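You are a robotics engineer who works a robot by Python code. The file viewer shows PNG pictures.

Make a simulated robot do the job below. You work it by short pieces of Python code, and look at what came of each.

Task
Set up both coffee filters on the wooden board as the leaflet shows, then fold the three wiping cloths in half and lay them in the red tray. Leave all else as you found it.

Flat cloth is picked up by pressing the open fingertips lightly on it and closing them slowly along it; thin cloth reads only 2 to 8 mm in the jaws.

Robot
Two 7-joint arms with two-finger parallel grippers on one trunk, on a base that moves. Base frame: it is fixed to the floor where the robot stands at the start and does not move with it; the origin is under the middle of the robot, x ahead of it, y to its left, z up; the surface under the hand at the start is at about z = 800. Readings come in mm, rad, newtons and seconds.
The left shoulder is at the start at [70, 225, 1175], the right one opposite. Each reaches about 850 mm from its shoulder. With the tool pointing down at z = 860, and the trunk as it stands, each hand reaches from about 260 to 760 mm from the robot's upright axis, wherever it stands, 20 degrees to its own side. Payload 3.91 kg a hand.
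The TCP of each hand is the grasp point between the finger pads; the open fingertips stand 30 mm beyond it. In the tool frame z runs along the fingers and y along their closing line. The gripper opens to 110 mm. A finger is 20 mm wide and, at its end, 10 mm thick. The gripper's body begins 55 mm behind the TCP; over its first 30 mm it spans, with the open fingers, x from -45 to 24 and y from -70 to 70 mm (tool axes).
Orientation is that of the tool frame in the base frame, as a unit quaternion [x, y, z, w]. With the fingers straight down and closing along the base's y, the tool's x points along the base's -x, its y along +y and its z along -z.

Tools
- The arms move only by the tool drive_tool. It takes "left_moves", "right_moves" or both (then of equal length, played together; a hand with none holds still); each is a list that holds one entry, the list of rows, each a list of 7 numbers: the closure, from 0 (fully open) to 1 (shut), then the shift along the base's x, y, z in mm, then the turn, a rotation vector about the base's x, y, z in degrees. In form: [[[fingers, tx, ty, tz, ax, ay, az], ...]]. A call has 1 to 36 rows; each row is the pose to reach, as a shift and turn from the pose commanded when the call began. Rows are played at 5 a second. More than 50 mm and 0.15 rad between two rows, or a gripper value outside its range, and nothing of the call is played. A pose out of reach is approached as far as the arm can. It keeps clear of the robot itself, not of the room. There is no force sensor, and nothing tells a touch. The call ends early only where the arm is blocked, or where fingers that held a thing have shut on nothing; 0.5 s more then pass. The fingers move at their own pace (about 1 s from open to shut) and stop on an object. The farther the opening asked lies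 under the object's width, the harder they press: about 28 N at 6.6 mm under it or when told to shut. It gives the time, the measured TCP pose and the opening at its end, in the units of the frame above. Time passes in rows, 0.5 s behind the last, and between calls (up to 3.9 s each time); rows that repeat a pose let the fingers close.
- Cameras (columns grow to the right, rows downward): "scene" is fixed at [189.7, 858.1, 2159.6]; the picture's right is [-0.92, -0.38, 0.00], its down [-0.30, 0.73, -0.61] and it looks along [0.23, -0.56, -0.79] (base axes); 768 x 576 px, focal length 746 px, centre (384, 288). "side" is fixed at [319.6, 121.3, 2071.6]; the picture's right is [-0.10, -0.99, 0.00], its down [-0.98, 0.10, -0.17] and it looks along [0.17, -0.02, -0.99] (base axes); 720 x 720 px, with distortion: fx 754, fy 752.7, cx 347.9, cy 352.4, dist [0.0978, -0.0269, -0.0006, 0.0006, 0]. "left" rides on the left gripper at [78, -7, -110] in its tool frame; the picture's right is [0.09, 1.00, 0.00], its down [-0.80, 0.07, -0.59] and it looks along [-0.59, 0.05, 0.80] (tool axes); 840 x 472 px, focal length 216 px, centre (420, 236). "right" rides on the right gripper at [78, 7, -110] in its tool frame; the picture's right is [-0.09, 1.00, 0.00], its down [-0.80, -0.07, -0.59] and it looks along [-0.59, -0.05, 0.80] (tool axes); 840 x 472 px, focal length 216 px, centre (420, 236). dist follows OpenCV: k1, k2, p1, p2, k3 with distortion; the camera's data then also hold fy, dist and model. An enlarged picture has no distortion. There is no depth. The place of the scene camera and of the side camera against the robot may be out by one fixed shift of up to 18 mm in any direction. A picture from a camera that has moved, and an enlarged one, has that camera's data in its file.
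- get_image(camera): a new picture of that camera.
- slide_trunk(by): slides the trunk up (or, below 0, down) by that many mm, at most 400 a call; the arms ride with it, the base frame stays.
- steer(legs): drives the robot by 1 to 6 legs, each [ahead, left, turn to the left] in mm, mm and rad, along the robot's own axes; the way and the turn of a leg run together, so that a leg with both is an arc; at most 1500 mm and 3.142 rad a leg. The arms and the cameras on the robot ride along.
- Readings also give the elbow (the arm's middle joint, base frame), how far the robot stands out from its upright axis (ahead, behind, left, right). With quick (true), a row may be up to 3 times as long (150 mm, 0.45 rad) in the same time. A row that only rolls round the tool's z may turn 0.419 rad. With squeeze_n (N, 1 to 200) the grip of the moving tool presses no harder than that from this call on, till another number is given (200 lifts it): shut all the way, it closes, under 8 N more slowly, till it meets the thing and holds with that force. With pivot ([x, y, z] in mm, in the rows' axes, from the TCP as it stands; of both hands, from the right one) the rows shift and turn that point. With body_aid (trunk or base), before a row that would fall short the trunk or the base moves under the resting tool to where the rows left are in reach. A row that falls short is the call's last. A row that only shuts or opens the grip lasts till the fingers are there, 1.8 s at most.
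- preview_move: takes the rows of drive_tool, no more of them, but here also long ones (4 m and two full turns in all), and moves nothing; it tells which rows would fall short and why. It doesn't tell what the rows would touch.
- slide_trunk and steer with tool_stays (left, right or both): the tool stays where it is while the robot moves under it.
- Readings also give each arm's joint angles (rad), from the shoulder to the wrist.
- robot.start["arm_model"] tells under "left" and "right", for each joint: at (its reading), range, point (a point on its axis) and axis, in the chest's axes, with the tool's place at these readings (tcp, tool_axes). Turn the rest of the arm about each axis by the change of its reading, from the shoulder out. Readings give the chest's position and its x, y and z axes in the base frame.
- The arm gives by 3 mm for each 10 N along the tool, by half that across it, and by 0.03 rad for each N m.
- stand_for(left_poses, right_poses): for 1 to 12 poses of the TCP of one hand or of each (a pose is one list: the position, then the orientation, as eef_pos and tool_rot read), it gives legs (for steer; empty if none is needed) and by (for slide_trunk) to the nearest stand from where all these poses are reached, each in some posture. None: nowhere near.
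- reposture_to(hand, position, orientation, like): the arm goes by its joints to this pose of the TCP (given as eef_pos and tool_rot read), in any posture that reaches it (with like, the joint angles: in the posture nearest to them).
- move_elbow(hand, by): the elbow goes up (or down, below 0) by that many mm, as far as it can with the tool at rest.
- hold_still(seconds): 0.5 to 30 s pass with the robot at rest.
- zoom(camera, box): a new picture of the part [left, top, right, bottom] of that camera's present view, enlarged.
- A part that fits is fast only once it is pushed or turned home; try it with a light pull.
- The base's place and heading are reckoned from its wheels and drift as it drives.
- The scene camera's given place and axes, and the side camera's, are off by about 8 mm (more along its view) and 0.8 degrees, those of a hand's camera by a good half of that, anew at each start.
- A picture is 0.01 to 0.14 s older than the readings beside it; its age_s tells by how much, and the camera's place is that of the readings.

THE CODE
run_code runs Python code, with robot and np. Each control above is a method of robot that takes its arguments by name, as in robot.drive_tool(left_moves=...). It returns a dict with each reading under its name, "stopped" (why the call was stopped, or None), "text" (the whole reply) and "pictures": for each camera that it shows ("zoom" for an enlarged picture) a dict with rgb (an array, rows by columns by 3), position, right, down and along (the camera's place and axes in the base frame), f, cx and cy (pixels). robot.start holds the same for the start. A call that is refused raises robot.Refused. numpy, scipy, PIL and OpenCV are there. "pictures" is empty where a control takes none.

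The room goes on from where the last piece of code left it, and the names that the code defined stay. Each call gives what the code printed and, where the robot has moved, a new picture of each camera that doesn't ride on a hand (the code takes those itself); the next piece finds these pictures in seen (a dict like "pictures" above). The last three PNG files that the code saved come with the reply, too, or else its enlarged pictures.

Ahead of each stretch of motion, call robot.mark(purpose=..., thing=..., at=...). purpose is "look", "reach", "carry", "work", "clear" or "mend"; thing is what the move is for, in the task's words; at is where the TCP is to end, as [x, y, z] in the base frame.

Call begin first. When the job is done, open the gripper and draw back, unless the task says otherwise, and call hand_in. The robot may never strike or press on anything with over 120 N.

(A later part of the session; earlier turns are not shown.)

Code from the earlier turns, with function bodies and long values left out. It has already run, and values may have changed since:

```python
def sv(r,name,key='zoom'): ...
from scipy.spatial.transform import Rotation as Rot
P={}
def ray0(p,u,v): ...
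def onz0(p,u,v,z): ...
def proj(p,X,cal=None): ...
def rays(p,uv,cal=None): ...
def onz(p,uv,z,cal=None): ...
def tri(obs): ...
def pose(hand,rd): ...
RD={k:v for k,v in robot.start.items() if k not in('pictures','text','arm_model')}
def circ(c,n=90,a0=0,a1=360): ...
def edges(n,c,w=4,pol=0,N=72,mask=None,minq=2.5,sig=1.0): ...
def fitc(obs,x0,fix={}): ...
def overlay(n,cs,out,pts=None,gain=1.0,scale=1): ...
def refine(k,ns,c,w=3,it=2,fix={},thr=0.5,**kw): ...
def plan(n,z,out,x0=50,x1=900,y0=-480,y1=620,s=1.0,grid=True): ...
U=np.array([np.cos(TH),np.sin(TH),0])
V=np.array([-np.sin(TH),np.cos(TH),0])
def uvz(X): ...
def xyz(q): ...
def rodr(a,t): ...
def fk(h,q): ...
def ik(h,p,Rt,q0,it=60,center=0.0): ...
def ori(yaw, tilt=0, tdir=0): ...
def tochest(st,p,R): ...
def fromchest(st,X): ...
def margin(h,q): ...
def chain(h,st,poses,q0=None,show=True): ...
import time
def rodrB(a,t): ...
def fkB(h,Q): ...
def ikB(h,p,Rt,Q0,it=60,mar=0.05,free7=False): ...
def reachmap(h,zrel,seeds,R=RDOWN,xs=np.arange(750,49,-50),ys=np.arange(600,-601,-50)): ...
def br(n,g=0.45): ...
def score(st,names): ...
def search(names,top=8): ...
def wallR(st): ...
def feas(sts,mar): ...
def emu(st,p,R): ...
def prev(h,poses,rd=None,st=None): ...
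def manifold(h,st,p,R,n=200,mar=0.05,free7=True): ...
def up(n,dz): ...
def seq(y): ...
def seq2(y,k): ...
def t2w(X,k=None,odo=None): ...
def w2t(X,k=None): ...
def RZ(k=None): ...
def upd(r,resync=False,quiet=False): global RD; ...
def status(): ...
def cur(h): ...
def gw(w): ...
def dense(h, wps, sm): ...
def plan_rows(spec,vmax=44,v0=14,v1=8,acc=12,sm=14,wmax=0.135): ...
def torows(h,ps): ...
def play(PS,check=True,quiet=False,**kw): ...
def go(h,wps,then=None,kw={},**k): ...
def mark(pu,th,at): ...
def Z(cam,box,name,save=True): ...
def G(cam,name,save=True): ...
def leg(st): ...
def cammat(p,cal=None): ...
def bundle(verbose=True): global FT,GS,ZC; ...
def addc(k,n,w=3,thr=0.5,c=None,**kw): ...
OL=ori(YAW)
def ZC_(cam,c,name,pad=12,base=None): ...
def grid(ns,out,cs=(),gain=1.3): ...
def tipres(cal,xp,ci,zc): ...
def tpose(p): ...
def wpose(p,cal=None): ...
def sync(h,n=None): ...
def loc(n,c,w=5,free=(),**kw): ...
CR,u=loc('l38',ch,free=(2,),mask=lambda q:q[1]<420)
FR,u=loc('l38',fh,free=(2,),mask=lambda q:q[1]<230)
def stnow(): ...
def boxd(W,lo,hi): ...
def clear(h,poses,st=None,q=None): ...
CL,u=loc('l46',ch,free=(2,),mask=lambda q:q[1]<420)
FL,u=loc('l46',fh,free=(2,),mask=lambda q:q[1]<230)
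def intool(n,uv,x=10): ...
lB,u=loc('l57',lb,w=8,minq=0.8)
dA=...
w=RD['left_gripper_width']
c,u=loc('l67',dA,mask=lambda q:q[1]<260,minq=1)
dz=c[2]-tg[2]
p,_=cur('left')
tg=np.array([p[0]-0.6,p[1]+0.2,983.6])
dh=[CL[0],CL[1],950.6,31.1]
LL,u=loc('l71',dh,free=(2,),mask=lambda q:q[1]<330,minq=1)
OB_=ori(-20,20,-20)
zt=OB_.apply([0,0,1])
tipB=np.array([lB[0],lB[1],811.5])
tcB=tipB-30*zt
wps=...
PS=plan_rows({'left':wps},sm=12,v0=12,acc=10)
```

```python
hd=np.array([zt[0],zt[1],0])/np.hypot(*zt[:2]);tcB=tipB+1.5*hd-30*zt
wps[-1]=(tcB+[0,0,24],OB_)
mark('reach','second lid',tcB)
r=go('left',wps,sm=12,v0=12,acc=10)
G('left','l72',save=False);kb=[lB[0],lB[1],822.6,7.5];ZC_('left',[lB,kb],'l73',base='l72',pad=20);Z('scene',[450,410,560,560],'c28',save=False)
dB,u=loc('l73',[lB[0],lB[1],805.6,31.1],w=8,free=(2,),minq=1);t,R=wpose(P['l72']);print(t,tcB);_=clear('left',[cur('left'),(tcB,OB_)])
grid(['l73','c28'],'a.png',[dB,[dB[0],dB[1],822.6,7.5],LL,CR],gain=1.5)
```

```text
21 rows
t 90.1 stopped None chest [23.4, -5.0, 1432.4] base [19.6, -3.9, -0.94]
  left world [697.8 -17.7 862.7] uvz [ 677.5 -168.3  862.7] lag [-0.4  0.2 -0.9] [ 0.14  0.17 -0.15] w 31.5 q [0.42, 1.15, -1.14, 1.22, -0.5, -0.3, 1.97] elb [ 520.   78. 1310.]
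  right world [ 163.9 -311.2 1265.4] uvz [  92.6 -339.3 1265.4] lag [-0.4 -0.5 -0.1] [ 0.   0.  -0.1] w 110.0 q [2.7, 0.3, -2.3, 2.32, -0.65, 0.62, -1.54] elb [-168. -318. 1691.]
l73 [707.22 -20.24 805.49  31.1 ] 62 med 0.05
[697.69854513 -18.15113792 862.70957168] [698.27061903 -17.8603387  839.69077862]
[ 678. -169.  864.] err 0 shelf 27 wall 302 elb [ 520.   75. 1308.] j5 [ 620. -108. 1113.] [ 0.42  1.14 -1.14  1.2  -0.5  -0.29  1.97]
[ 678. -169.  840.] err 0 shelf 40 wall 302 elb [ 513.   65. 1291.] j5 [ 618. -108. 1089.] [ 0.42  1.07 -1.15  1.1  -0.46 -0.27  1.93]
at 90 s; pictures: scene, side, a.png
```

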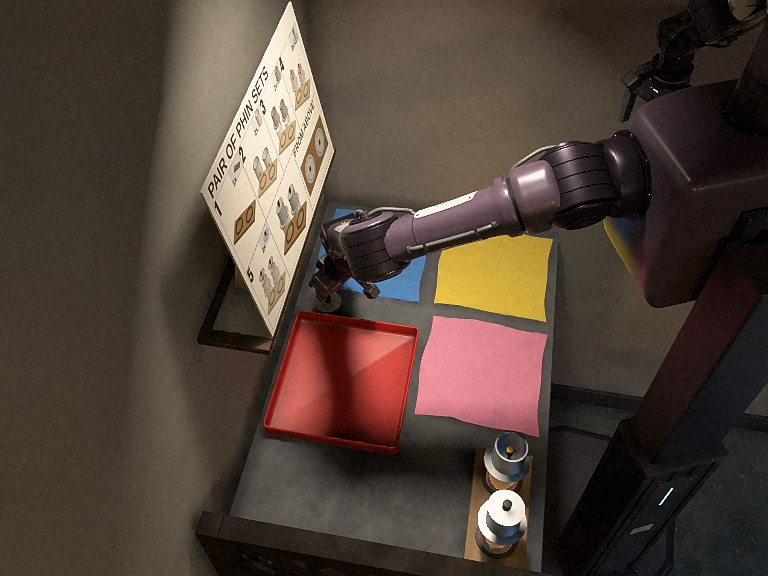

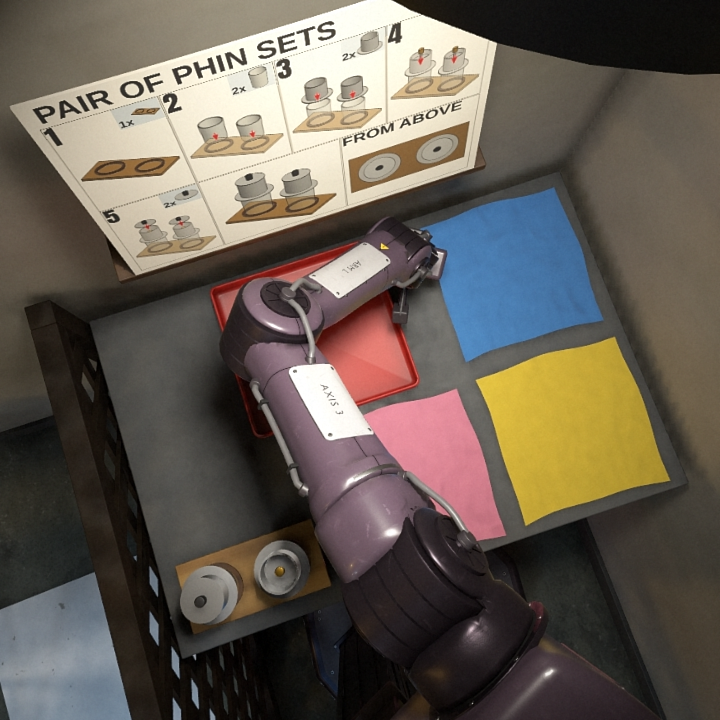

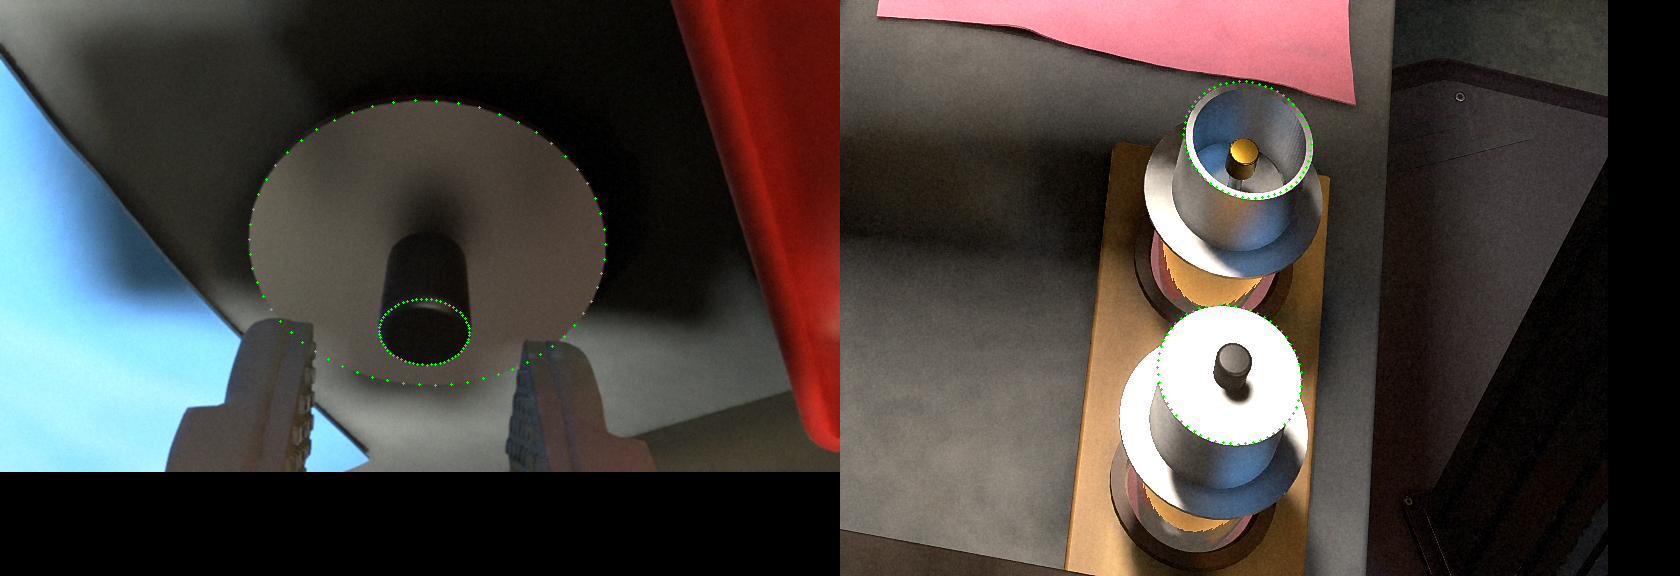

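```python
sync('left','l72')
tcB=np.array([dB[0],dB[1],811.7])+1.5*hd-30*zt
r=go('left',[(tcB,OB_,28)],then=0,sm=5,vmax=18,kw=dict(squeeze_n=12,quiet=True))
w=RD['left_gripper_width'];print(w)
G('left','l74',save=False);ZC_('left',[dB],'l75',base='l74',pad=10);tg,Rg=wpose(P['l74'])
c,u=loc('l75',dB,mask=lambda q:q[1]<280,minq=1);inh=Rg.inv().apply(c[:3]-tg);print('in hand',inh.round(1))
if 10<w<17:
    o2=Rot.from_euler('z',-60,degrees=True)*OB_;t2=np.array([CR[0]-0.3,CR[1],950.9])-o2.apply(inh)
    mark('carry','second lid',t2)
    rz=lambda a:Rot.from_euler('z',a,degrees=True)*OB_
    wps=[(tcB+[0,0,20],OB_),(xyz([590,-168,890]),OB_),(xyz([470,-20,955]),rz(-25)),(xyz([365,130,1012]),rz(-52)),(t2+[0,0,27],o2),(t2+[0,0,14],o2)]
    r=go('left',wps,sm=10,vmax=42)
    if r:
        G('left','l76',save=False);t,R=wpose(P['l76']);dh=list(t+R.apply(inh))+[31.1];print(t,dh);ZC_('left',[dh,CR,FR],'l77',base='l76',pad=10);Z('scene',[450,390,560,520],'c29',save=False)
        c2,u2=loc('l77',dh,mask=lambda q:q[1]<350,minq=1,free=(2,));c3,u3=loc('l77',FR,mask=lambda q:q[1]<250);c4,u4=loc('l77',CR,w=3,mask=lambda q:q[1]<260);print(CR,FR)
        grid(['l77','c29'],'a.png',[c2,c3,c4],gain=1.4)
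```

```text
sync left [-0.6 -0.3 -1. ] [ 0.17  0.22 -0.1 ]
4 rows
14.6
l75 [707.01 -19.35 805.49  31.1 ] 37 med 0.04
in hand [ 3.5  0.  35.3]
19 rows
t 96.6 stopped None chest [21.2, -3.1, 1432.3] base [19.6, -3.9, -0.94]
  left world [ 216.4  244.2 1000.3] uvz [ 264.1  191.6 1000.3] lag [-0.1  0.7  1.1] [-0.34  0.    0.07] w 14.6 q [-0.46, 1.4, -2.04, 2.1, 1.27, -0.13, 0.5] elb [ 500.  182. 1376.]
  right world [ 163.9 -311.1 1265.5] uvz [  92.7 -339.2 1265.5] lag [-0.4 -0.4  0. ] [ 0.   0.  -0.1] w 110.0 q [2.7, 0.3, -2.3, 2.31, -0.65, 0.62, -1.55] elb [-167. -319. 1690.]
[ 216.83688029  243.09698029 1000.29141681] [np.float64(218.4423609377008), np.float64(234.25831034072695), np.float64(965.9840410712899), 31.1]
l77 [218.4  234.22 965.41  31.1 ] 15 med 0.12
l77 [217.51 234.   892.76  42.  ] 40 med 0.10
l77 [217.7  233.54 948.69  29.  ] 16 med 0.03
[218.32908389 234.90071616 948.68577129  28.99999944] [218.10846795 235.09553156 892.75494777  41.99999834]
at 97 s; pictures: scene, side, a.png
```

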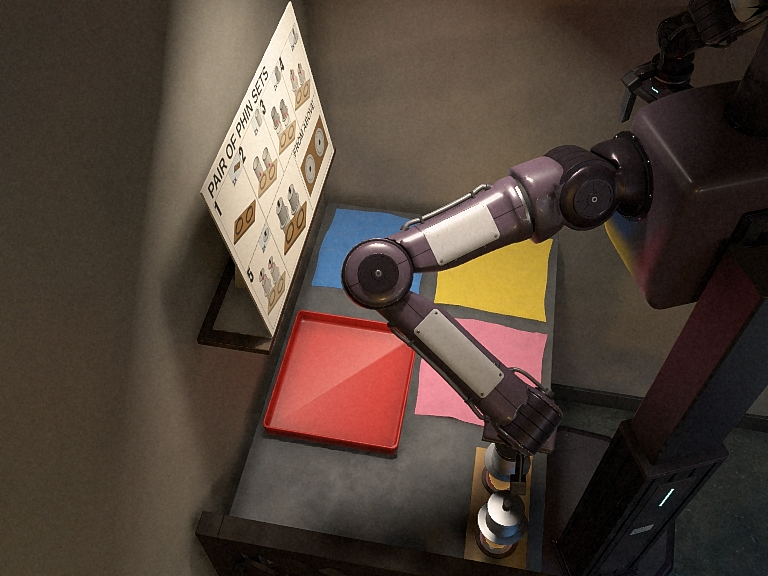

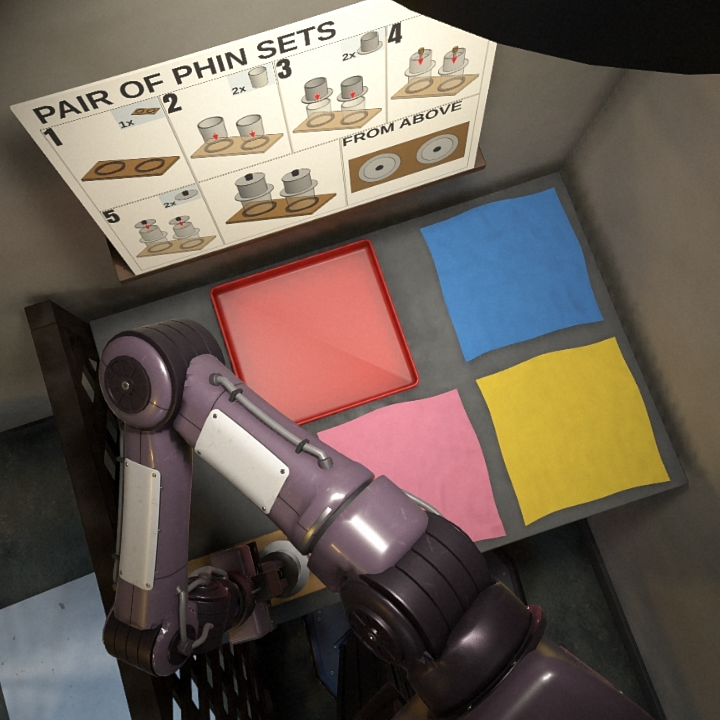

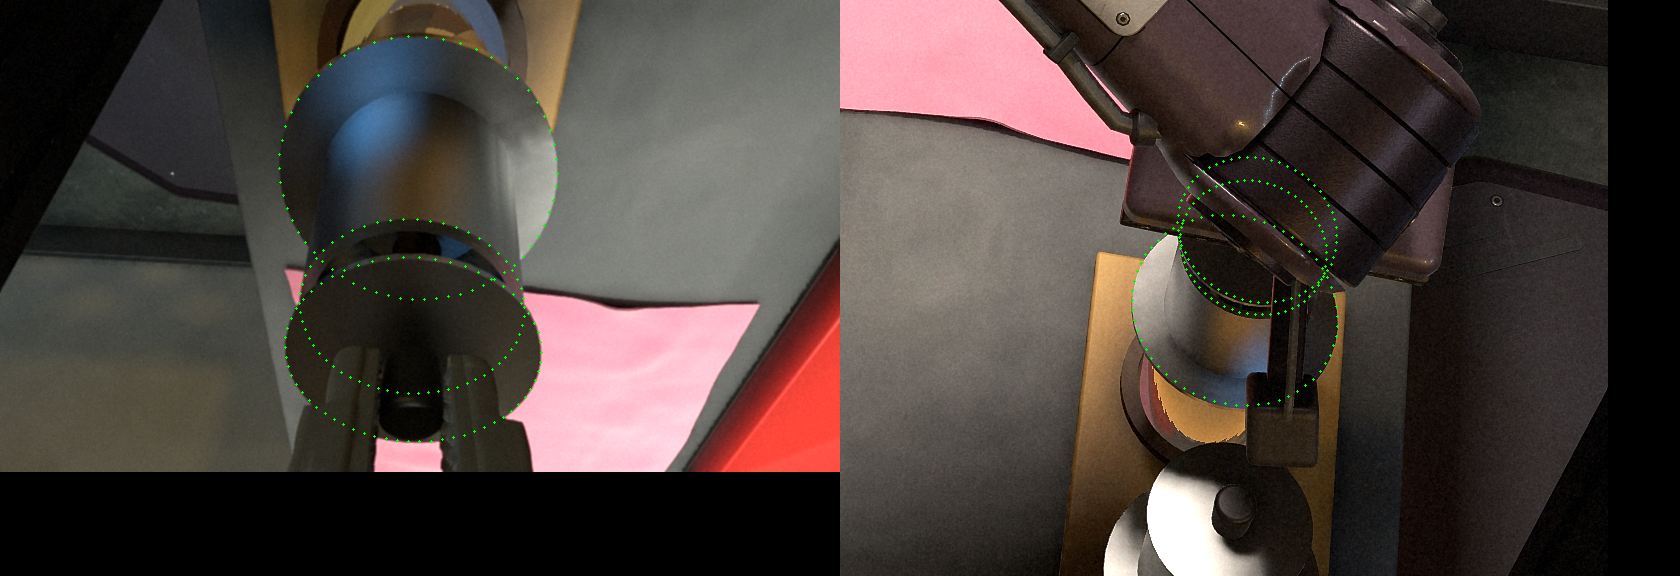

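```python
p,_=cur('left');tg=p+[-0.7,-0.4,-15.3]
r=go('left',[(tg,)],then=30,v0=6,v1=4,acc=4)
G('left','l78',save=False);dh=[217.7,233.8,950.8,31.1];ZC_('left',[dh,FR],'l79',base='l78',pad=10);print(wpose(P['l78'])[0])
LR,u=loc('l79',dh,free=(2,),mask=lambda q:q[1]<370,minq=1);grid(['l79'],'a.png',[LR,FR],gain=1.5)
Z('scene',[300,190,570,450],'c30',save=False)
```

```text
4 rows
t 97.9 stopped None chest [21.2, -3.2, 1432.3] base [19.6, -3.9, -0.94]
  left world [216.8 244.6 984.9] uvz [264.6 191.9 984.9] lag [1.  1.5 1. ] [-0.34  0.    0.07] w 29.6 q [-0.45, 1.38, -2.02, 2.05, 1.24, -0.15, 0.53] elb [ 498.  184. 1368.]
  right world [ 163.8 -311.1 1265.5] uvz [  92.6 -339.2 1265.5] lag [-0.5 -0.4  0. ] [ 0.   0.  -0.1] w 110.0 q [2.7, 0.3, -2.3, 2.31, -0.65, 0.62, -1.55] elb [-167. -319. 1690.]
[216.99470112 243.59853989 984.94981128]
l79 [218.09 234.63 950.78  31.1 ] 36 med 0.04
at 98 s; pictures: scene, side, a.png
```

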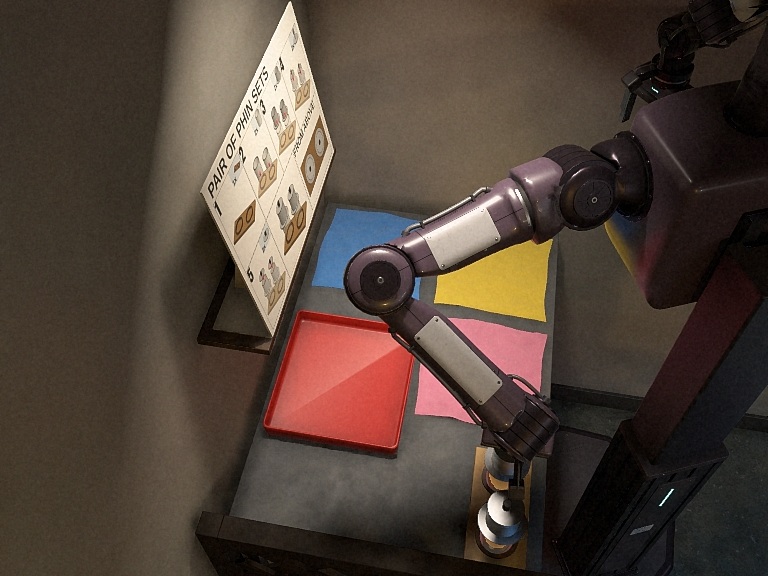

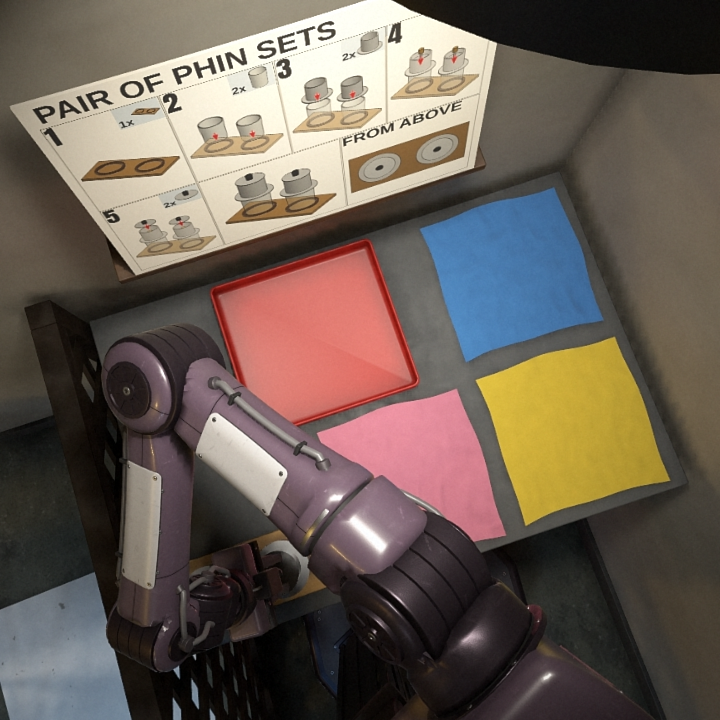

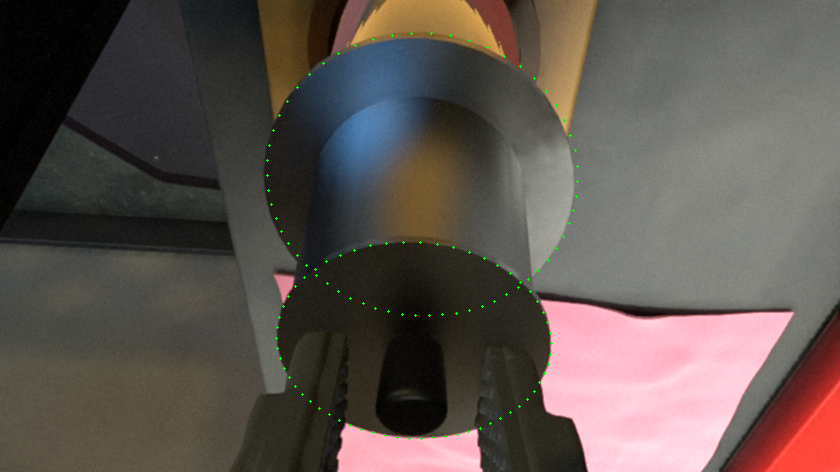

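```python
def oc(tilt=0,lean=0):
    # closing along u, camera to the left; tilt: fingers point away from the robot; lean: fingers point to the right
    return Rot.from_rotvec(np.radians(-tilt)*V)*Rot.from_rotvec(np.radians(-lean)*U)*OL
print(uvz(oc(30,0).apply([0,0,1])).round(2),uvz(oc(0,10).apply([0,0,1])).round(2))
def tipp(u,v,z,R): return xyz([u,v,z])-30*R.apply([0,0,1])
def CP(leanT=0):
    d={}
    for nm,u,vl,vr,z,ti,ln in(('pink',320,38,-140,801,0,0),('pinkup',340,38,-140,950,5,0),('yel',320,-235,-413,801,0,3),('yelup',340,-225,-403,950,5,3),('blue',606,-237,-415,801,0,3),('blueup',590,-220,-398,950,15,3),('trayhi',700,112,-66,915,30,leanT),('traylo',590,112,-66,812,32,leanT),('traylo2',510,112,-66,812,32,leanT)):
        R=oc(ti,ln);d[nm]={'left':(tipp(u,vl,z,R),R),'right':(tipp(u,vr,z,R),R)}
    return d
RAD=np.r_[72,62,np.full(9,48),56,56,55,54]
def segs(W): return np.concatenate([np.linspace(W[:,3],W[:,4],12,axis=1),np.linspace(W[:,4],W[:,5],3,axis=1)],1)
SEED={'left':[np.array(s) for s in([2.6,0.1,-2.4,1.6,-0.6,0.6,1],[2.2,0.5,-2.0,1.6,-1.0,0.5,1],[1.6,0.6,-1.5,1.5,-1.1,0,1],[1.0,0.4,-0.8,1.3,-1,-0.5,0.5],[0.5,0.2,0,1.3,0,-1,0])]}
SEED['right']=[s*[1,1,1,1,1,1,-1]+[0,0,0,0,0,0,-0.5] for s in SEED['left']]+[np.array([2.85,0.0,-2.45,2.0,-0.2,0.7,-1.5])]
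def evalst(sts,d,names,mar=0.08):
    out={}
    for h in('left','right'):
        pp=[];RR=[];SS=[]
        for st in sts:
            for n in names:
                p2,R2=tochest(st,*d[n][h]);pp.append(p2);RR.append(R2);SS.append(st)
        pp=np.array(pp);RR=np.array(RR);SS=np.array(SS,float);best=np.full(len(pp),-999.)
        c,s_=np.cos(np.radians(SS[:,2]))[:,None],np.sin(np.radians(SS[:,2]))[:,None]
        for s in SEED[h]:
            Q,e,pts=ikB(h,pp,RR,np.tile(s,(len(pp),1)),it=30,mar=mar);A=pts+[4.2,1.6,1172]
            W=uvz(np.stack([c*A[...,0]-s_*A[...,1]+SS[:,:1],s_*A[...,0]+c*A[...,1]+SS[:,1:2],A[...,2]+SS[:,3:4]],-1));S=segs(W)
            cl=np.minimum((boxd(S,[657,-231,1205],[760,228,1530])-RAD).min(1),(S[...,1]-RAD+486).min(1));cl=np.minimum(cl,(S[...,2]-RAD-990+np.where((S[...,1]>100)&(S[...,0]<380),0,140)).min(1))
            best=np.maximum(best,np.where(e<1.5,np.minimum(cl,60),-e))
        out[h]=best.reshape(len(sts),-1)
    return out
d=CP(0);nm=list(d)
sts=[list(xyz([u,v,0])[:2].round())+[th,z] for u in(0,40,80,120) for v in(-120,-80,-40,0,40) for th in(-20,-10,0,10,20) for z in(0,100,200)]
t0=time.time();o=evalst(sts,d,nm);print(time.time()-t0)
m=np.minimum(o['left'].min(1),o['right'].min(1));print(nm)
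for i in np.argsort(-m)[:14]: print(sts[i],uvz(sts[i][:2]+[0]).round()[:2],o['left'][i].round().astype(int),o['right'][i].round().astype(int))
```

```text
[ 0.5  -0.   -0.87] [ 0.   -0.17 -0.98]
3.2019331455230713
['pink', 'pinkup', 'yel', 'yelup', 'blue', 'blueup', 'trayhi', 'traylo', 'traylo2']
[np.float64(117.0), np.float64(26.0), -10, 200] [120.   0.] [60 -3 60 60 60 60 48 60 60] [60 60 30 40 29 45 60 60 60]
[np.float64(126.0), np.float64(-13.0), 0, 200] [120. -40.] [60 -3 60 60 60 60 42 60 60] [60 60 30 27 28 45 60 60 60]
[np.float64(108.0), np.float64(65.0), -10, 200] [120.  40.] [60 56 60 60 -9 60 47 60 60] [60 60 30 40 28 45 60 60 60]
[np.float64(143.0), np.float64(-91.0), 10, 200] [ 120. -120.] [ 60 -13  60  60  60  60  44  60  60] [60 60 30 -6 28 -3 60 60 60]
[np.float64(87.0), np.float64(-22.0), -10, 200] [ 80. -40.] [ 60 -13  60  60  60  60  45  60  60] [60 60 30 17 -4 45 -2 60 60]
[np.float64(78.0), np.float64(17.0), -10, 200] [80. -0.] [60 60 60 60 60 60 44 60 60] [ 60  60  30  40 -15  45  60  60  60]
[np.float64(87.0), np.float64(-22.0), 0, 200] [ 80. -40.] [ 60  60  60  60 -20  60  44  60  60] [60 60 30 10 29 45 60 60 60]
[np.float64(117.0), np.float64(26.0), -20, 200] [120.   0.] [ 60 -26  60  60  60  60  58  60  58] [ 60  60  30  40 -17  45  -3  60  60]
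[np.float64(126.0), np.float64(-13.0), -10, 200] [120. -40.] [ 60 -27  60  60  60  60  49  60  60] [60 60 30 28 29 45 60 60 60]
[np.float64(-9.0), np.float64(39.0), -10, 0] [-0. 40.] [60 -7 60 60 60 60 46 60 60] [ 60  60 -27 -30 -21  46 -11  60  60]
[np.float64(69.0), np.float64(56.0), -10, 200] [79. 40.] [ 60  60  60  60 -29  60  44  60  60] [ 60  60  30  40 -32  45  60  60  60]
[np.float64(108.0), np.float64(65.0), -20, 200] [120.  40.] [60 60 60 60 60 60 57 60 60] [ 60  60  30  40 -35  45  60  60  60]
[np.float64(95.0), np.float64(-61.0), -10, 200] [ 80. -80.] [ 60 -29  60  60  60  60  46  60  60] [ 60  60  30 -38  29  45 -33  60  60]
[np.float64(134.0), np.float64(-52.0), 0, 200] [120. -80.] [ 60 -23  60  60  60  60  43  60  60] [ 60  60  30 -43  28  45  60  60  60]
at 98 s; pictures: none, as the robot has not moved
```

```python
def CP(leanT=0):
    d={}
    for nm,u,vl,vr,z,ti,ln in(('pink',320,38,-140,801,0,0),('pinkup',375,38,-140,935,3,0),('yel',320,-235,-413,801,0,3),('yelup',360,-225,-403,935,3,3),('blue',606,-237,-415,801,0,3),('blueup',590,-220,-398,935,15,3),('trayhi',700,112,-66,915,30,leanT),('traylo',590,112,-66,812,32,leanT),('traylo2',510,112,-66,812,32,leanT)):
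        R=oc(ti,ln);d[nm]={'left':(tipp(u,vl,z,R),R),'right':(tipp(u,vr,z,R),R)}
    return d
d=CP(0)
sts=[[float(x) for x in xyz([u,v,0])[:2].round()]+[th,z] for u in(40,60,80,100,120) for v in(-40,-20,0,20,40) for th in(-15,-10,-5,0,5) for z in(90,130,170,210)]
o=evalst(sts,d,nm,mar=0.12);m=np.minimum(o['left'].min(1),o['right'].min(1));print(nm)
for i in np.argsort(-m)[:22]: print(sts[i],uvz(sts[i][:2]+[0]).round()[:2],o['left'][i].round().astype(int),o['right'][i].round().astype(int))
G('right','r9')
```

```text
['pink', 'pinkup', 'yel', 'yelup', 'blue', 'blueup', 'trayhi', 'traylo', 'traylo2']
[98.0, 22.0, -10, 210] [100.   0.] [60 60 60 60 60 60 58 60 60] [60 60 30 40 29 45 60 60 60]
[121.0, 6.0, -5, 210] [119. -20.] [60 60 60 60 60 60 57 60 60] [60 60 30 40 29 45 60 60 60]
[126.0, -13.0, -10, 210] [120. -40.] [60 60 60 60 60 59 60 60 60] [60 60 30 29 29 45 60 60 60]
[102.0, 2.0, -10, 210] [100. -20.] [60 60 60 60 60 60 58 60 60] [60 60 30 40 28 45 60 60 60]
[67.0, -26.0, -5, 170] [ 60. -40.] [60 60 60 60 60 60 30 60 60] [60 60 30 41 28 45 60 60 60]
[117.0, 26.0, -10, 210] [120.   0.] [60 60 60 60 60 60 60 60 60] [60 60 30 40 28 45 60 60 60]
[121.0, 6.0, -10, 210] [119. -20.] [60 60 60 60 60 60 60 60 60] [60 60 30 40 28 45 60 60 60]
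[106.0, -17.0, -10, 210] [100. -40.] [60 60 60 60 60 60 59 60 60] [60 60 30 26 28 45 60 60 60]
[126.0, -13.0, -5, 210] [120. -40.] [60 60 60 60 60 60 57 60 60] [60 60 30 26 28 45 60 60 60]
[82.0, -2.0, -5, 170] [ 80. -20.] [60 60 60 60 60 60 25 60 60] [60 60 30 40 29 45 60 60 60]
[87.0, -22.0, -5, 210] [ 80. -40.] [60 60 60 60 60 60 56 60 60] [60 60 30 24 28 45 60 60 60]
[106.0, -17.0, -5, 210] [100. -40.] [60 60 60 60 60 60 55 60 60] [60 60 30 22 29 45 60 60 60]
[78.0, 17.0, -10, 170] [80. -0.] [60 60 60 60 60 60 21 60 60] [60 60 30 40 28 45 60 60 60]
[117.0, 26.0, -5, 170] [120.   0.] [60 40 60 60 60 60 18 60 60] [60 60 30 40 29 45 60 60 60]
[93.0, 41.0, -10, 170] [100.  20.] [60 41 60 60 60 60 16 60 60] [60 60 30 40 28 45 60 60 60]
[87.0, -22.0, -5, 170] [ 80. -40.] [60 -2 60 60 60 60 27 60 60] [60 60 30 40 29 45 60 60 60]
[113.0, 45.0, -10, 210] [120.  19.] [60 60 60 60 -2 60 60 60 60] [60 60 30 40 28 45 60 60 60]
[113.0, 45.0, -10, 170] [120.  19.] [60 -3 60 60 60 60 13 60 60] [60 60 30 40 29 45 60 60 60]
[102.0, 2.0, -5, 170] [100. -20.] [60 -3 60 60 60 60 23 60 60] [60 60 30 40 29 45 60 60 60]
[74.0, 37.0, -10, 170] [80. 20.] [60 60 60 60 60 60 19 60 60] [60 60 30 40 -3 45 60 60 60]
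[117.0, 26.0, -15, 210] [120.   0.] [60 60 60 60 60 60 60 60 60] [60 60 30 40 -3 45 60 60 60]
[106.0, -17.0, 0, 170] [100. -40.] [60 60 60 60 -3 60 27 60 60] [60 60 30 40 28 45 60 60 60]
at 98 s; pictures: r9.png
```

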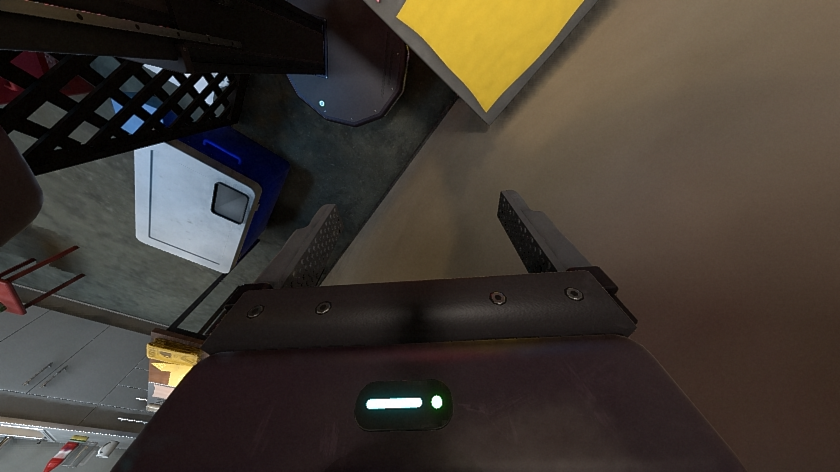

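```python
ST2=[90,0,-7,185]
def show(h,st,p,R,name,k=6):
    Q,pts=manifold(h,st,p,R,n=300,mar=0.03,free7=False);g=(Q[:,1]<1.5);Q=Q[g];pts=pts[g]
    W=uvz(fromchest(st,pts.reshape(-1,3))).reshape(-1,7,3);S=segs(W);sh=(boxd(S,[657,-231,1205],[760,228,1530])-RAD).min(1);wl=(S[...,1]-RAD+486).min(1)
    o=np.argsort(Q[:,2]);print(name,len(Q));last=-9
    for i in o:
        if Q[i,2]-last>0.3 and Q[i,2]<0.8: last=Q[i,2];print('   ',Q[i].round(2),'elb',W[i,3].round(0),'shelf %.0f wall %.0f'%(sh[i],wl[i]))
for n in('pink','pinkup','yel','blue','trayhi','traylo2'): show('right',ST2,*d[n]['right'],n)
```

```text
pink 165
    [ 1.49 -0.09 -2.54  1.83 -0.64 -0.29 -1.66] elb [ 370. -316. 1317.] shelf 227 wall 98
    [ 1.23  0.2  -2.21  1.79 -0.94 -0.47 -1.93] elb [ 325. -387. 1248.] shelf 271 wall 27
    [ 0.93  0.37 -1.85  1.76 -1.16 -0.68 -2.15] elb [ 263. -415. 1181.] shelf 267 wall -1
    [ 0.52  0.42 -1.36  1.72 -1.36 -0.96 -2.4 ] elb [ 180. -401. 1114.] shelf 271 wall 13
    [-0.23  0.14 -0.91  1.76  1.11 -1.46  1.04] elb [  20. -260. 1062.] shelf 330 wall 154
    [-0.4  -0.3  -0.58  1.7   1.44 -1.11  0.29] elb [  23. -131. 1089.] shelf 330 wall 283
pinkup 126
    [ 2.12 -0.29 -2.53  2.09 -0.38  0.   -1.37] elb [ 347. -248. 1494.] shelf 239 wall 166
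    [ 1.72  0.13 -2.18  2.04 -0.97 -0.17 -1.65] elb [ 352. -376. 1391.] shelf 229 wall 38
    [ 1.38  0.3  -1.86  2.   -1.32 -0.36 -1.8 ] elb [ 325. -416. 1297.] shelf 216 wall -2
    [ 0.33  0.35 -1.29  2.02  1.15 -1.98  1.41] elb [ 144. -367. 1086.] shelf 244 wall 47
    [ 0.04  0.28 -0.98  2.08  0.57 -1.87  1.68] elb [  80. -326. 1065.] shelf 244 wall 88
    [-0.19  0.09 -0.64  2.09 -0.2  -1.85  2.07] elb [  37. -256. 1059.] shelf 244 wall 158
    [-0.3  -0.25 -0.34  2.04 -1.03 -1.95  2.47] elb [  43. -157. 1075.] shelf 244 wall 235
yel 163
    [ 1.52  0.81 -2.54  1.79 -0.62 -0.26 -2.59] elb [ 212. -523. 1330.] shelf 335 wall -109
    [ 1.29  0.96 -2.18  1.77 -0.78 -0.35 -2.75] elb [ 164. -536. 1295.] shelf 339 wall -122
    [ 0.95  1.05 -1.74  1.75 -0.93 -0.46 -2.88] elb [ 123. -535. 1258.] shelf 345 wall -121
    [ 0.71  1.05 -1.42  1.74 -1.01 -0.53 -2.97] elb [ 100. -528. 1234.] shelf 350 wall -114
    [ 0.02  0.78 -0.42  1.69 -1.29 -0.88  2.97] elb [  32. -455. 1138.] shelf 366 wall -41
    [-0.12  0.51 -0.07  1.66 -1.39 -1.12  2.74] elb [  21. -387. 1093.] shelf 366 wall -32
    [-0.21  0.15  0.26  1.71 -1.18 -1.41  2.19] elb [  23. -287. 1063.] shelf 366 wall -14
blue 137
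    [ 0.94  0.08 -0.49  0.25 -0.73 -0.98  2.12] elb [ 312. -352. 1194.] shelf 203 wall -4
    [ 0.73  0.04 -0.19  0.55 -0.32 -1.24  1.65] elb [ 279. -334. 1147.] shelf 204 wall 22
    [ 0.8  -0.15  0.12  0.41  0.6  -1.13  0.7 ] elb [ 308. -291. 1166.] shelf 161 wall 28
trayhi 168
    [ 1.5  -0.37 -2.32  0.89 -0.69 -0.09 -2.04] elb [ 377. -230. 1324.] shelf 48 wall 184
    [ 1.33 -0.26 -1.96  0.84 -0.81 -0.34 -2.39] elb [ 370. -258. 1283.] shelf 37 wall 156
    [ 1.18 -0.19 -1.65  0.83 -0.82 -0.57 -2.69] elb [ 357. -272. 1245.] shelf 35 wall 142
    [ 0.85 -0.15 -1.12  0.91 -0.6  -0.96  2.94] elb [ 315. -272. 1171.] shelf 63 wall 142
    [ 0.58 -0.25 -0.82  0.99 -0.02 -1.11  2.13] elb [ 269. -228. 1125.] shelf 66 wall 186
traylo2 155
    [ 1.42 -0.34 -2.54  1.45 -0.61 -0.6  -1.65] elb [ 374. -241. 1301.] shelf 211 wall 173
    [ 1.21 -0.06 -2.22  1.45 -0.63 -0.79 -2.1 ] elb [ 350. -313. 1241.] shelf 231 wall 101
    [ 0.94  0.14 -1.9   1.46 -0.5  -0.96 -2.6 ] elb [ 297. -356. 1176.] shelf 245 wall 58
    [ 0.59  0.24 -1.56  1.49 -0.13 -1.07  2.97] elb [ 218. -359. 1112.] shelf 281 wall 55
    [ 0.25  0.17 -1.26  1.48  0.31 -1.04  2.24] elb [ 145. -313. 1070.] shelf 281 wall 101
    [-0.04 -0.04 -0.94  1.45  0.58 -0.9   1.6 ] elb [  89. -230. 1058.] shelf 281 wall 184
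    [-0.26 -0.33 -0.63  1.45  0.64 -0.7   1.1 ] elb [  62. -135. 1082.] shelf 281 wall 279
at 98 s; pictures: none, as the robot has not moved
```

```python
def simpath(h,st,q,poses,show=True,n=8):
    t,R,_,_=fk(h,q);res=[]
    for nm_,(p,Rr) in poses:
        p2,R2=tochest(st,p,Rr);rv=Rot.from_matrix(R2@R.T).as_rotvec();ms=mw=999;me=0;mm=9
        for s in np.linspace(0,1,n+1)[1:]:
            Q,e,pts=ikB(h,t+(p2-t)*s,Rot.from_rotvec(rv*s).as_matrix()@R,q[None],it=12,mar=0.03);q=Q[0];W=uvz(fromchest(st,pts[0]));S=segs(W[None])[0]
            ms=min(ms,(boxd(S,[657,-231,1205],[760,228,1530])-RAD).min());mw=min(mw,(S[:,1]-RAD+486).min());me=max(me,e[0]);mm=min(mm,margin(h,q).min())
        t,R=p2,R2;res.append((me,ms,mw,mm,q))
        if show: print('%-8s err %.0f shelf %.0f wall %.0f mar %.2f'%(nm_,me,ms,mw,mm),q.round(2),'elb',W[3].round(0),'j5',W[4].round(0))
    return res
order=['pink','pinkup','trayhi','traylo','yelup','yel','yelup','trayhi','traylo2','blueup','blue','blueup','trayhi','traylo']
pre={h:(d['pink'][h][0]+[0,0,70],d['pink'][h][1]) for h in('left','right')}
for st in([90,0,-7,185],[90,0,-7,150],[95,15,-3,150]):
  print('=====',st)
  for seed in([-0.1,0,-0.7,1.9,0.6,-1.6,1.4],[-0.1,-0.2,-0.4,1.9,1.0,-1.4,0.6]):
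    Q,e,_=ikB('right',*tochest(st,*pre['right']),np.array([seed]),it=40)
    print('right from',Q[0].round(2),e.round(1));res=simpath('right',st,Q[0],[(n,d[n]['right']) for n in order],show=(st[3]==185));print('  worst',np.round([max(r[0] for r in res)]+[min(r[i] for r in res) for i in(1,2,3)],2))
  print('left');res=simpath('left',st,np.array(RD['left_joint angles']),[('pre',pre['left'])]+[(n,d[n]['left']) for n in order],show=(st[3]==185));print('  worst',np.round([max(r[0] for r in res)]+[min(r[i] for r in res) for i in(1,2,3)],2))
```

```text
===== [90, 0, -7, 185]
right from [-0.12  0.35 -1.01  2.04  0.66 -1.71  1.62] [0.]
pink     err 0 shelf 305 wall 90 mar 0.33 [-0.25  0.22 -0.87  1.83  0.63 -1.49  1.49] elb [   5. -283. 1067.] j5 [ 246. -134. 1027.]
pinkup   err 0 shelf 244 wall 83 mar 0.13 [ 0.07  0.29 -1.01  2.07  0.63 -1.88  1.65] elb [  85. -331. 1066.] j5 [ 294. -146. 1128.]
trayhi   err 0 shelf 66 wall 101 mar 0.03 [ 0.49 -0.37 -0.69  0.97  0.34 -1.07  1.67] elb [ 255. -189. 1123.] j5 [ 515.  -72. 1104.]
traylo   err 0 shelf 85 wall 203 mar 0.06 [ 0.15 -0.18 -0.84  1.19  0.42 -0.88  1.69] elb [ 157. -211. 1070.] j5 [ 399.  -73. 1009.]
yelup    err 0 shelf 217 wall 41 mar 0.18 [-0.23  0.04  0.07  2.11  0.11 -1.82  1.06] elb [  30. -252. 1060.] j5 [ 286. -357. 1131.]
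yel      err 0 shelf 304 wall 30 mar 0.23 [-0.33 -0.01  0.14  1.82  0.1  -1.47  1.  ] elb [   7. -230. 1066.] j5 [ 257. -361. 1026.]
yelup    err 0 shelf 297 wall 32 mar 0.18 [-0.23  0.04  0.07  2.11  0.12 -1.82  1.06] elb [  30. -253. 1060.] j5 [ 286. -357. 1131.]
trayhi   err 0 shelf 66 wall 81 mar 0.06 [ 0.51 -0.34 -0.72  0.98  0.26 -1.09  1.78] elb [ 258. -199. 1122.] j5 [ 516.  -80. 1103.]
traylo2  err 0 shelf 91 wall 152 mar 0.12 [ 0.06  0.05 -1.06  1.46  0.51 -0.96  1.81] elb [ 106. -262. 1058.] j5 [ 320.  -80. 1004.]
blueup   err 0 shelf 144 wall 46 mar 0.37 [ 0.34 -0.03 -0.01  1.47 -0.19 -1.54  1.44] elb [ 195. -285. 1081.] j5 [ 461. -376. 1129.]
blue     err 0 shelf 154 wall 29 mar 0.38 [ 0.7  -0.   -0.13  0.59 -0.11 -1.27  1.44] elb [ 276. -322. 1141.] j5 [ 535. -393. 1042.]
blueup   err 0 shelf 153 wall 31 mar 0.37 [ 0.34 -0.03 -0.    1.47 -0.2  -1.54  1.45] elb [ 195. -286. 1081.] j5 [ 461. -377. 1129.]
trayhi   err 0 shelf 65 wall 86 mar 0.09 [ 0.53 -0.31 -0.76  0.98  0.17 -1.1   1.89] elb [ 260. -209. 1122.] j5 [ 518.  -87. 1103.]
traylo   err 0 shelf 85 wall 173 mar 0.13 [ 0.24 -0.09 -0.97  1.2   0.31 -0.93  1.93] elb [ 170. -241. 1071.] j5 [ 402.  -87. 1006.]
  worst [0.000e+00 6.549e+01 2.851e+01 3.000e-02]
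right from [ 0.15  0.37 -1.32  1.96  1.31 -1.82  1.26] [0.]
pink     err 0 shelf 305 wall 66 mar 0.10 [-0.23  0.08 -0.9   1.73  1.27 -1.44  0.86] elb [  25. -245. 1061.] j5 [ 264.  -91. 1031.]
pinkup   err 0 shelf 244 wall 45 mar 0.03 [ 0.33  0.35 -1.29  2.02  1.15 -1.98  1.41] elb [ 144. -367. 1086.] j5 [ 297. -129. 1122.]
trayhi   err 0 shelf 66 wall 72 mar 0.03 [ 0.49 -0.37 -0.69  0.97  0.34 -1.07  1.67] elb [ 255. -189. 1123.] j5 [ 515.  -72. 1104.]
traylo   err 0 shelf 85 wall 203 mar 0.06 [ 0.15 -0.18 -0.84  1.19  0.42 -0.88  1.69] elb [ 157. -211. 1070.] j5 [ 399.  -73. 1009.]
yelup    err 0 shelf 217 wall 41 mar 0.18 [-0.23  0.04  0.07  2.11  0.11 -1.82  1.06] elb [  30. -252. 1060.] j5 [ 286. -357. 1131.]
yel      err 0 shelf 304 wall 30 mar 0.23 [-0.33 -0.01  0.14  1.82  0.1  -1.47  1.  ] elb [   7. -230. 1066.] j5 [ 257. -361. 1026.]
yelup    err 0 shelf 297 wall 32 mar 0.18 [-0.23  0.04  0.07  2.11  0.12 -1.82  1.06] elb [  30. -253. 1060.] j5 [ 286. -357. 1131.]
trayhi   err 0 shelf 66 wall 81 mar 0.06 [ 0.51 -0.34 -0.72  0.98  0.26 -1.09  1.78] elb [ 258. -199. 1122.] j5 [ 516.  -80. 1103.]
traylo2  err 0 shelf 91 wall 152 mar 0.12 [ 0.06  0.05 -1.06  1.46  0.51 -0.96  1.81] elb [ 106. -262. 1058.] j5 [ 320.  -80. 1004.]
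blueup   err 0 shelf 144 wall 46 mar 0.37 [ 0.34 -0.03 -0.01  1.47 -0.19 -1.54  1.44] elb [ 195. -285. 1081.] j5 [ 461. -376. 1129.]
blue     err 0 shelf 154 wall 29 mar 0.38 [ 0.7  -0.   -0.13  0.59 -0.11 -1.27  1.44] elb [ 276. -322. 1141.] j5 [ 535. -393. 1042.]
blueup   err 0 shelf 153 wall 31 mar 0.37 [ 0.34 -0.03 -0.    1.47 -0.2  -1.54  1.45] elb [ 195. -286. 1081.] j5 [ 461. -377. 1129.]
trayhi   err 0 shelf 65 wall 86 mar 0.09 [ 0.53 -0.31 -0.76  0.98  0.17 -1.1   1.89] elb [ 260. -209. 1122.] j5 [ 518.  -87. 1103.]
traylo   err 0 shelf 85 wall 173 mar 0.13 [ 0.24 -0.09 -0.97  1.2   0.31 -0.93  1.93] elb [ 170. -241. 1071.] j5 [ 402.  -87. 1006.]
  worst [0.000e+00 6.549e+01 2.851e+01 3.000e-02]
left
pre      err 0 shelf 175 wall 461 mar 0.03 [ 0.65  0.79 -1.52  2.21 -1.44 -0.87  1.69] elb [ 426.  310. 1179.] j5 [ 377.   31. 1139.]
pink     err 0 shelf 178 wall 464 mar 0.08 [ 0.57  0.8  -1.6   2.01 -1.04 -0.92  1.3 ] elb [ 410.  318. 1169.] j5 [ 377.   54. 1067.]
pinkup   err 0 shelf 110 wall 455 mar 0.03 [ 1.16  0.81 -1.76  2.35 -1.44 -0.59  1.88] elb [ 487.  293. 1267.] j5 [ 400.   25. 1219.]
trayhi   err 0 shelf 19 wall 470 mar 0.08 [ 1.22  1.08 -1.75  1.75 -0.75 -0.66  0.81] elb [ 454.  361. 1301.] j5 [ 589.  144. 1173.]
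traylo   err 0 shelf 37 wall 544 mar 0.57 [ 1.    1.03 -2.    1.82 -0.21 -0.89  0.65] elb [ 443.  357. 1260.] j5 [ 478.  158. 1057.]
yelup    err 0 shelf 84 wall 208 mar 0.03 [ 1.25 -0.06 -1.71  1.6  -1.44 -0.39  2.  ] elb [ 482.   39. 1261.] j5 [ 371. -222. 1225.]
yel      err 0 shelf 107 wall 204 mar 0.07 [ 1.01 -0.16 -1.92  1.27 -1.11 -0.46  1.76] elb [ 438.   24. 1198.] j5 [ 353. -226. 1088.]
yelup    err 0 shelf 103 wall 204 mar 0.03 [ 1.25 -0.06 -1.71  1.6  -1.44 -0.39  2.  ] elb [ 482.   39. 1261.] j5 [ 371. -222. 1225.]
trayhi   err 0 shelf 19 wall 248 mar 0.04 [ 1.39  1.05 -1.97  1.76 -0.71 -0.61  0.89] elb [ 465.  352. 1321.] j5 [ 588.  139. 1175.]
traylo2  err 0 shelf 44 wall 544 mar 0.21 [ 1.13  0.97 -2.35  1.98  0.01 -1.06  0.7 ] elb [ 458.  342. 1269.] j5 [ 410.  162. 1052.]
blueup   err 0 shelf 35 wall 224 mar 0.06 [ 1.1   0.08 -1.32  1.15 -1.4  -0.75  1.24] elb [ 486.   85. 1226.] j5 [ 566. -189. 1212.]
blue     err 0 shelf 23 wall 206 mar 0.12 [ 0.91 -0.25 -0.69  0.25 -0.76 -0.93  0.06] elb [ 423.    9. 1193.] j5 [ 610. -163. 1062.]
blueup   err 0 shelf 27 wall 209 mar 0.03 [ 0.69 -0.07 -0.63  1.13 -1.44 -1.41  0.79] elb [ 410.   70. 1139.] j5 [ 581. -156. 1170.]
trayhi   err 0 shelf 26 wall 264 mar 0.03 [ 0.27  0.89 -0.52  1.74 -0.87 -0.94  0.28] elb [ 371.  361. 1175.] j5 [ 582.  170. 1152.]
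traylo   err 0 shelf 56 wall 544 mar 0.68 [ 0.08  0.99 -0.93  1.82 -0.08 -0.94  0.01] elb [ 335.  389. 1182.] j5 [ 450.  172. 1036.]
  worst [2.2000e-01 1.8830e+01 2.0388e+02 3.0000e-02]
===== [90, 0, -7, 150]
right from [-0.05  0.39 -1.05  2.13  0.65 -1.82  1.68] [0.]
  worst [0.000e+00 6.549e+01 2.851e+01 3.000e-02]
right from [ 0.24  0.43 -1.38  2.07  1.21 -1.92  1.43] [0.]
  worst [0.000e+00 6.549e+01 2.851e+01 3.000e-02]
left
  worst [1.5380e+01 1.6930e+01 2.0129e+02 3.0000e-02]
===== [95, 15, -3, 150]
right from [-0.14  0.46 -0.98  2.2   0.68 -1.79  1.68] [0.]
  worst [0.000e+00 6.549e+01 2.851e+01 3.000e-02]
right from [ 0.17  0.53 -1.32  2.15  1.22 -1.88  1.44] [0.]
  worst [0.000e+00 6.549e+01 2.851e+01 3.000e-02]
left
  worst [2.5080e+01 1.4000e+01 2.0315e+02 3.0000e-02]
at 98 s; pictures: none, as the robot has not moved
```

```python
def simB(h,sts,Q,poses,mar,n=5):
    SS=np.array(sts,float);t,R,_,_=fkB(h,Q);c,s_=np.cos(np.radians(SS[:,2]))[:,None],np.sin(np.radians(SS[:,2]))[:,None];me=np.zeros(len(SS));cl=np.full(len(SS),999.)
    for p,Rr in poses:
        T=[tochest(st,p,Rr) for st in sts];p2=np.array([a for a,_ in T]);R2=np.array([b for _,b in T]);rv=Rot.from_matrix(R2@R.transpose(0,2,1)).as_rotvec()
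        for s in np.linspace(0,1,n+1)[1:]:
            Q,e,pts=ikB(h,t+(p2-t)*s,Rot.from_rotvec(rv*s).as_matrix()@R,Q,it=10,mar=mar);A=pts+[4.2,1.6,1172]
            W=uvz(np.stack([c*A[...,0]-s_*A[...,1]+SS[:,:1],s_*A[...,0]+c*A[...,1]+SS[:,1:2],A[...,2]+SS[:,3:4]],-1));S=segs(W)
            me=np.maximum(me,e);cl=np.minimum(cl,np.minimum((boxd(S,[657,-231,1205],[760,228,1530])-RAD).min(1),(S[...,1]-RAD+486).min(1)))
        t,R=p2,R2
    return me,cl
sts=[[float(x) for x in xyz([u,v,0])[:2].round()]+[th,z] for u in(80,100,120) for v in(-60,-40,-20,0) for th in(-14,-10,-6,-2) for z in(170,200,230,258)]
for mar in(0.12,0.2):
    res={}
    for h,q in(('left',np.array([0.65,0.79,-1.7,2.1,-1.2,-0.87,1.6])),('right',np.array([-0.12,0.35,-1.01,2.04,0.66,-1.71,1.62]))):
        T=[tochest(st,*pre[h]) for st in sts];Q,e,_=ikB(h,np.array([a for a,_ in T]),np.array([b for _,b in T]),np.tile(q,(len(sts),1)),it=30,mar=mar)
        res[h]=simB(h,sts,Q,[d[n][h] for n in order],mar)
    sc=np.minimum(res['left'][1],res['right'][1])-10*np.maximum(0,np.maximum(res['left'][0],res['right'][0])-1.5)
    print(mar)
    for i in np.argsort(-sc)[:8]: print(sts[i],uvz(sts[i][:2]+[0]).round()[:2],[(round(res[h][0][i],1),round(res[h][1][i])) for h in res])
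```

```text
0.12
[126.0, -13.0, -2, 200] [120. -40.] [(np.float64(0.1), 18), (np.float64(0.0), 25)]
[130.0, -33.0, -2, 200] [120. -60.] [(np.float64(0.0), 18), (np.float64(0.0), 22)]
[126.0, -13.0, -6, 200] [120. -40.] [(np.float64(0.1), 14), (np.float64(0.0), 14)]
[130.0, -33.0, -2, 230] [120. -60.] [(np.float64(0.0), 26), (np.float64(0.0), 9)]
[117.0, 26.0, -10, 230] [120.   0.] [(np.float64(0.0), 12), (np.float64(0.0), 4)]
[121.0, 6.0, -10, 200] [119. -20.] [(np.float64(0.5), 11), (np.float64(0.0), 2)]
[111.0, -37.0, -2, 230] [100. -60.] [(np.float64(0.0), 28), (np.float64(0.0), 2)]
[126.0, -13.0, -6, 230] [120. -40.] [(np.float64(0.1), 21), (np.float64(0.0), 2)]
0.2
[121.0, 6.0, -10, 230] [119. -20.] [(np.float64(0.0), 14), (np.float64(0.0), -12)]
[126.0, -13.0, -6, 230] [120. -40.] [(np.float64(0.1), 17), (np.float64(0.0), -16)]
[130.0, -33.0, -2, 230] [120. -60.] [(np.float64(4.8), 20), (np.float64(0.0), -15)]
[130.0, -33.0, -6, 230] [120. -60.] [(np.float64(5.9), 24), (np.float64(0.0), -19)]
[98.0, 22.0, -10, 200] [100.   0.] [(np.float64(7.4), 15), (np.float64(0.1), -6)]
[106.0, -17.0, -6, 230] [100. -40.] [(np.float64(8.7), 20), (np.float64(0.0), -16)]
[102.0, 2.0, -6, 200] [100. -20.] [(np.float64(12.1), 18), (np.float64(0.0), -8)]
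[130.0, -33.0, -6, 258] [120. -60.] [(np.float64(0.0), 27), (np.float64(10.1), -30)]
at 98 s; pictures: none, as the robot has not moved
```

```python
ST2=[110,-12,-4,200];s0=stnow();print(np.round(s0,1))
PL=xyz([335,25,925])
wps=[(cur('left')[0]+[0,0,32],),(xyz([345,140,1005]),oc(0,8),44),(xyz([355,60,945]),oc(0,0)),(PL,oc(0,0))]
def emu2(st,p,R):
    Rz=Rot.from_euler('z',s0[2]-st[2],degrees=True);return w2t(Rz.apply(np.array(p)-[st[0],st[1],st[3]])+[s0[0],s0[1],s0[3]]),RZ().inv()*Rz*R
PS=plan_rows({'left':wps},sm=10,v0=12,acc=10)
mid=[np.array(s0)+(np.array(ST2[:3]+[s0[3]])-s0)*f for f in np.linspace(0,1,7)[1:]]
ps=[(w2t(p),RZ().inv()*R) for p,R,g in PS['left']]+[emu2(st,PL,oc()) for st in mid]
print(len(ps),prev('left',ps))
for seq_ in(['pink','pinkup','trayhi','traylo','yelup','yel','yelup','trayhi','traylo2'],['pink','pinkup','blueup','blue','blueup','trayhi','traylo']):
    print(prev('left',ps[2::2]+[ps[-1]]+[emu2(ST2,*d[n]['left']) for n in seq_]))
q=np.array(RD['left_joint angles']);q=simpath('left',s0,q,[('w',(w[0],w[1] if len(w)>1 else cur('left')[1])) for w in wps])[-1][-1]
for st in mid: q=simpath('left',list(st),q,[('st',(PL,oc()))],n=2)[-1][-1]
```

```text
[ 16.6  -0.4 -52.7 260.2]
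17 every row is in reach
left hand would fall short: row 14, 15, 16, 17 (row 14: the arm would meet the other arm; short by 78.0 mm and 0.087 rad; another posture of the arm reaches the last pose; with body_aid the robot looks for a place from which the rows are in reach)
left hand would fall short: row 12, 13 (row 12: the arm would meet the other arm; short by 81.0 mm and 0.052 rad; another posture of the arm reaches the last pose; with body_aid the robot looks for a place from which the rows are in reach)
w        err 0 shelf 81 wall 595 mar 0.19 [-0.47  1.45 -2.06  2.15  1.27 -0.11  0.48] elb [ 504.  181. 1388.] j5 [ 271.  288. 1262.]
w        err 0 shelf 62 wall 554 mar 0.17 [-0.27  1.83 -1.8   2.34  0.65 -0.33  0.79] elb [ 522.  140. 1492.] j5 [ 362.  193. 1261.]
w        err 0 shelf 61 wall 492 mar 0.17 [-0.04  1.66 -1.47  2.28 -0.08 -0.61  1.19] elb [ 524.  151. 1440.] j5 [ 395.   76. 1196.]
w        err 0 shelf 61 wall 457 mar 0.24 [ 0.01  1.51 -1.41  2.23 -0.23 -0.71  1.28] elb [ 522.  148. 1395.] j5 [ 382.   39. 1172.]
st       err 0 shelf 75 wall 457 mar 0.28 [ 0.09  1.41 -1.35  2.23 -0.44 -0.78  1.28] elb [ 510.  205. 1366.] j5 [ 385.   40. 1168.]
st       err 0 shelf 98 wall 457 mar 0.29 [ 0.16  1.29 -1.3   2.21 -0.65 -0.84  1.29] elb [ 489.  249. 1332.] j5 [ 388.   41. 1165.]
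st       err 0 shelf 130 wall 457 mar 0.32 [ 0.22  1.15 -1.28  2.18 -0.84 -0.89  1.29] elb [ 462.  282. 1298.] j5 [ 391.   41. 1162.]
st       err 0 shelf 164 wall 457 mar 0.35 [ 0.27  1.01 -1.27  2.14 -1.01 -0.93  1.29] elb [ 433.  303. 1267.] j5 [ 393.   42. 1160.]
st       err 0 shelf 197 wall 457 mar 0.32 [ 0.32  0.88 -1.28  2.09 -1.15 -0.97  1.28] elb [ 403.  316. 1240.] j5 [ 394.   43. 1157.]
st       err 0 shelf 210 wall 457 mar 0.21 [ 0.36  0.76 -1.3   2.04 -1.26 -1.    1.26] elb [ 373.  322. 1220.] j5 [ 395.   44. 1155.]
at 98 s; pictures: scene, side
```

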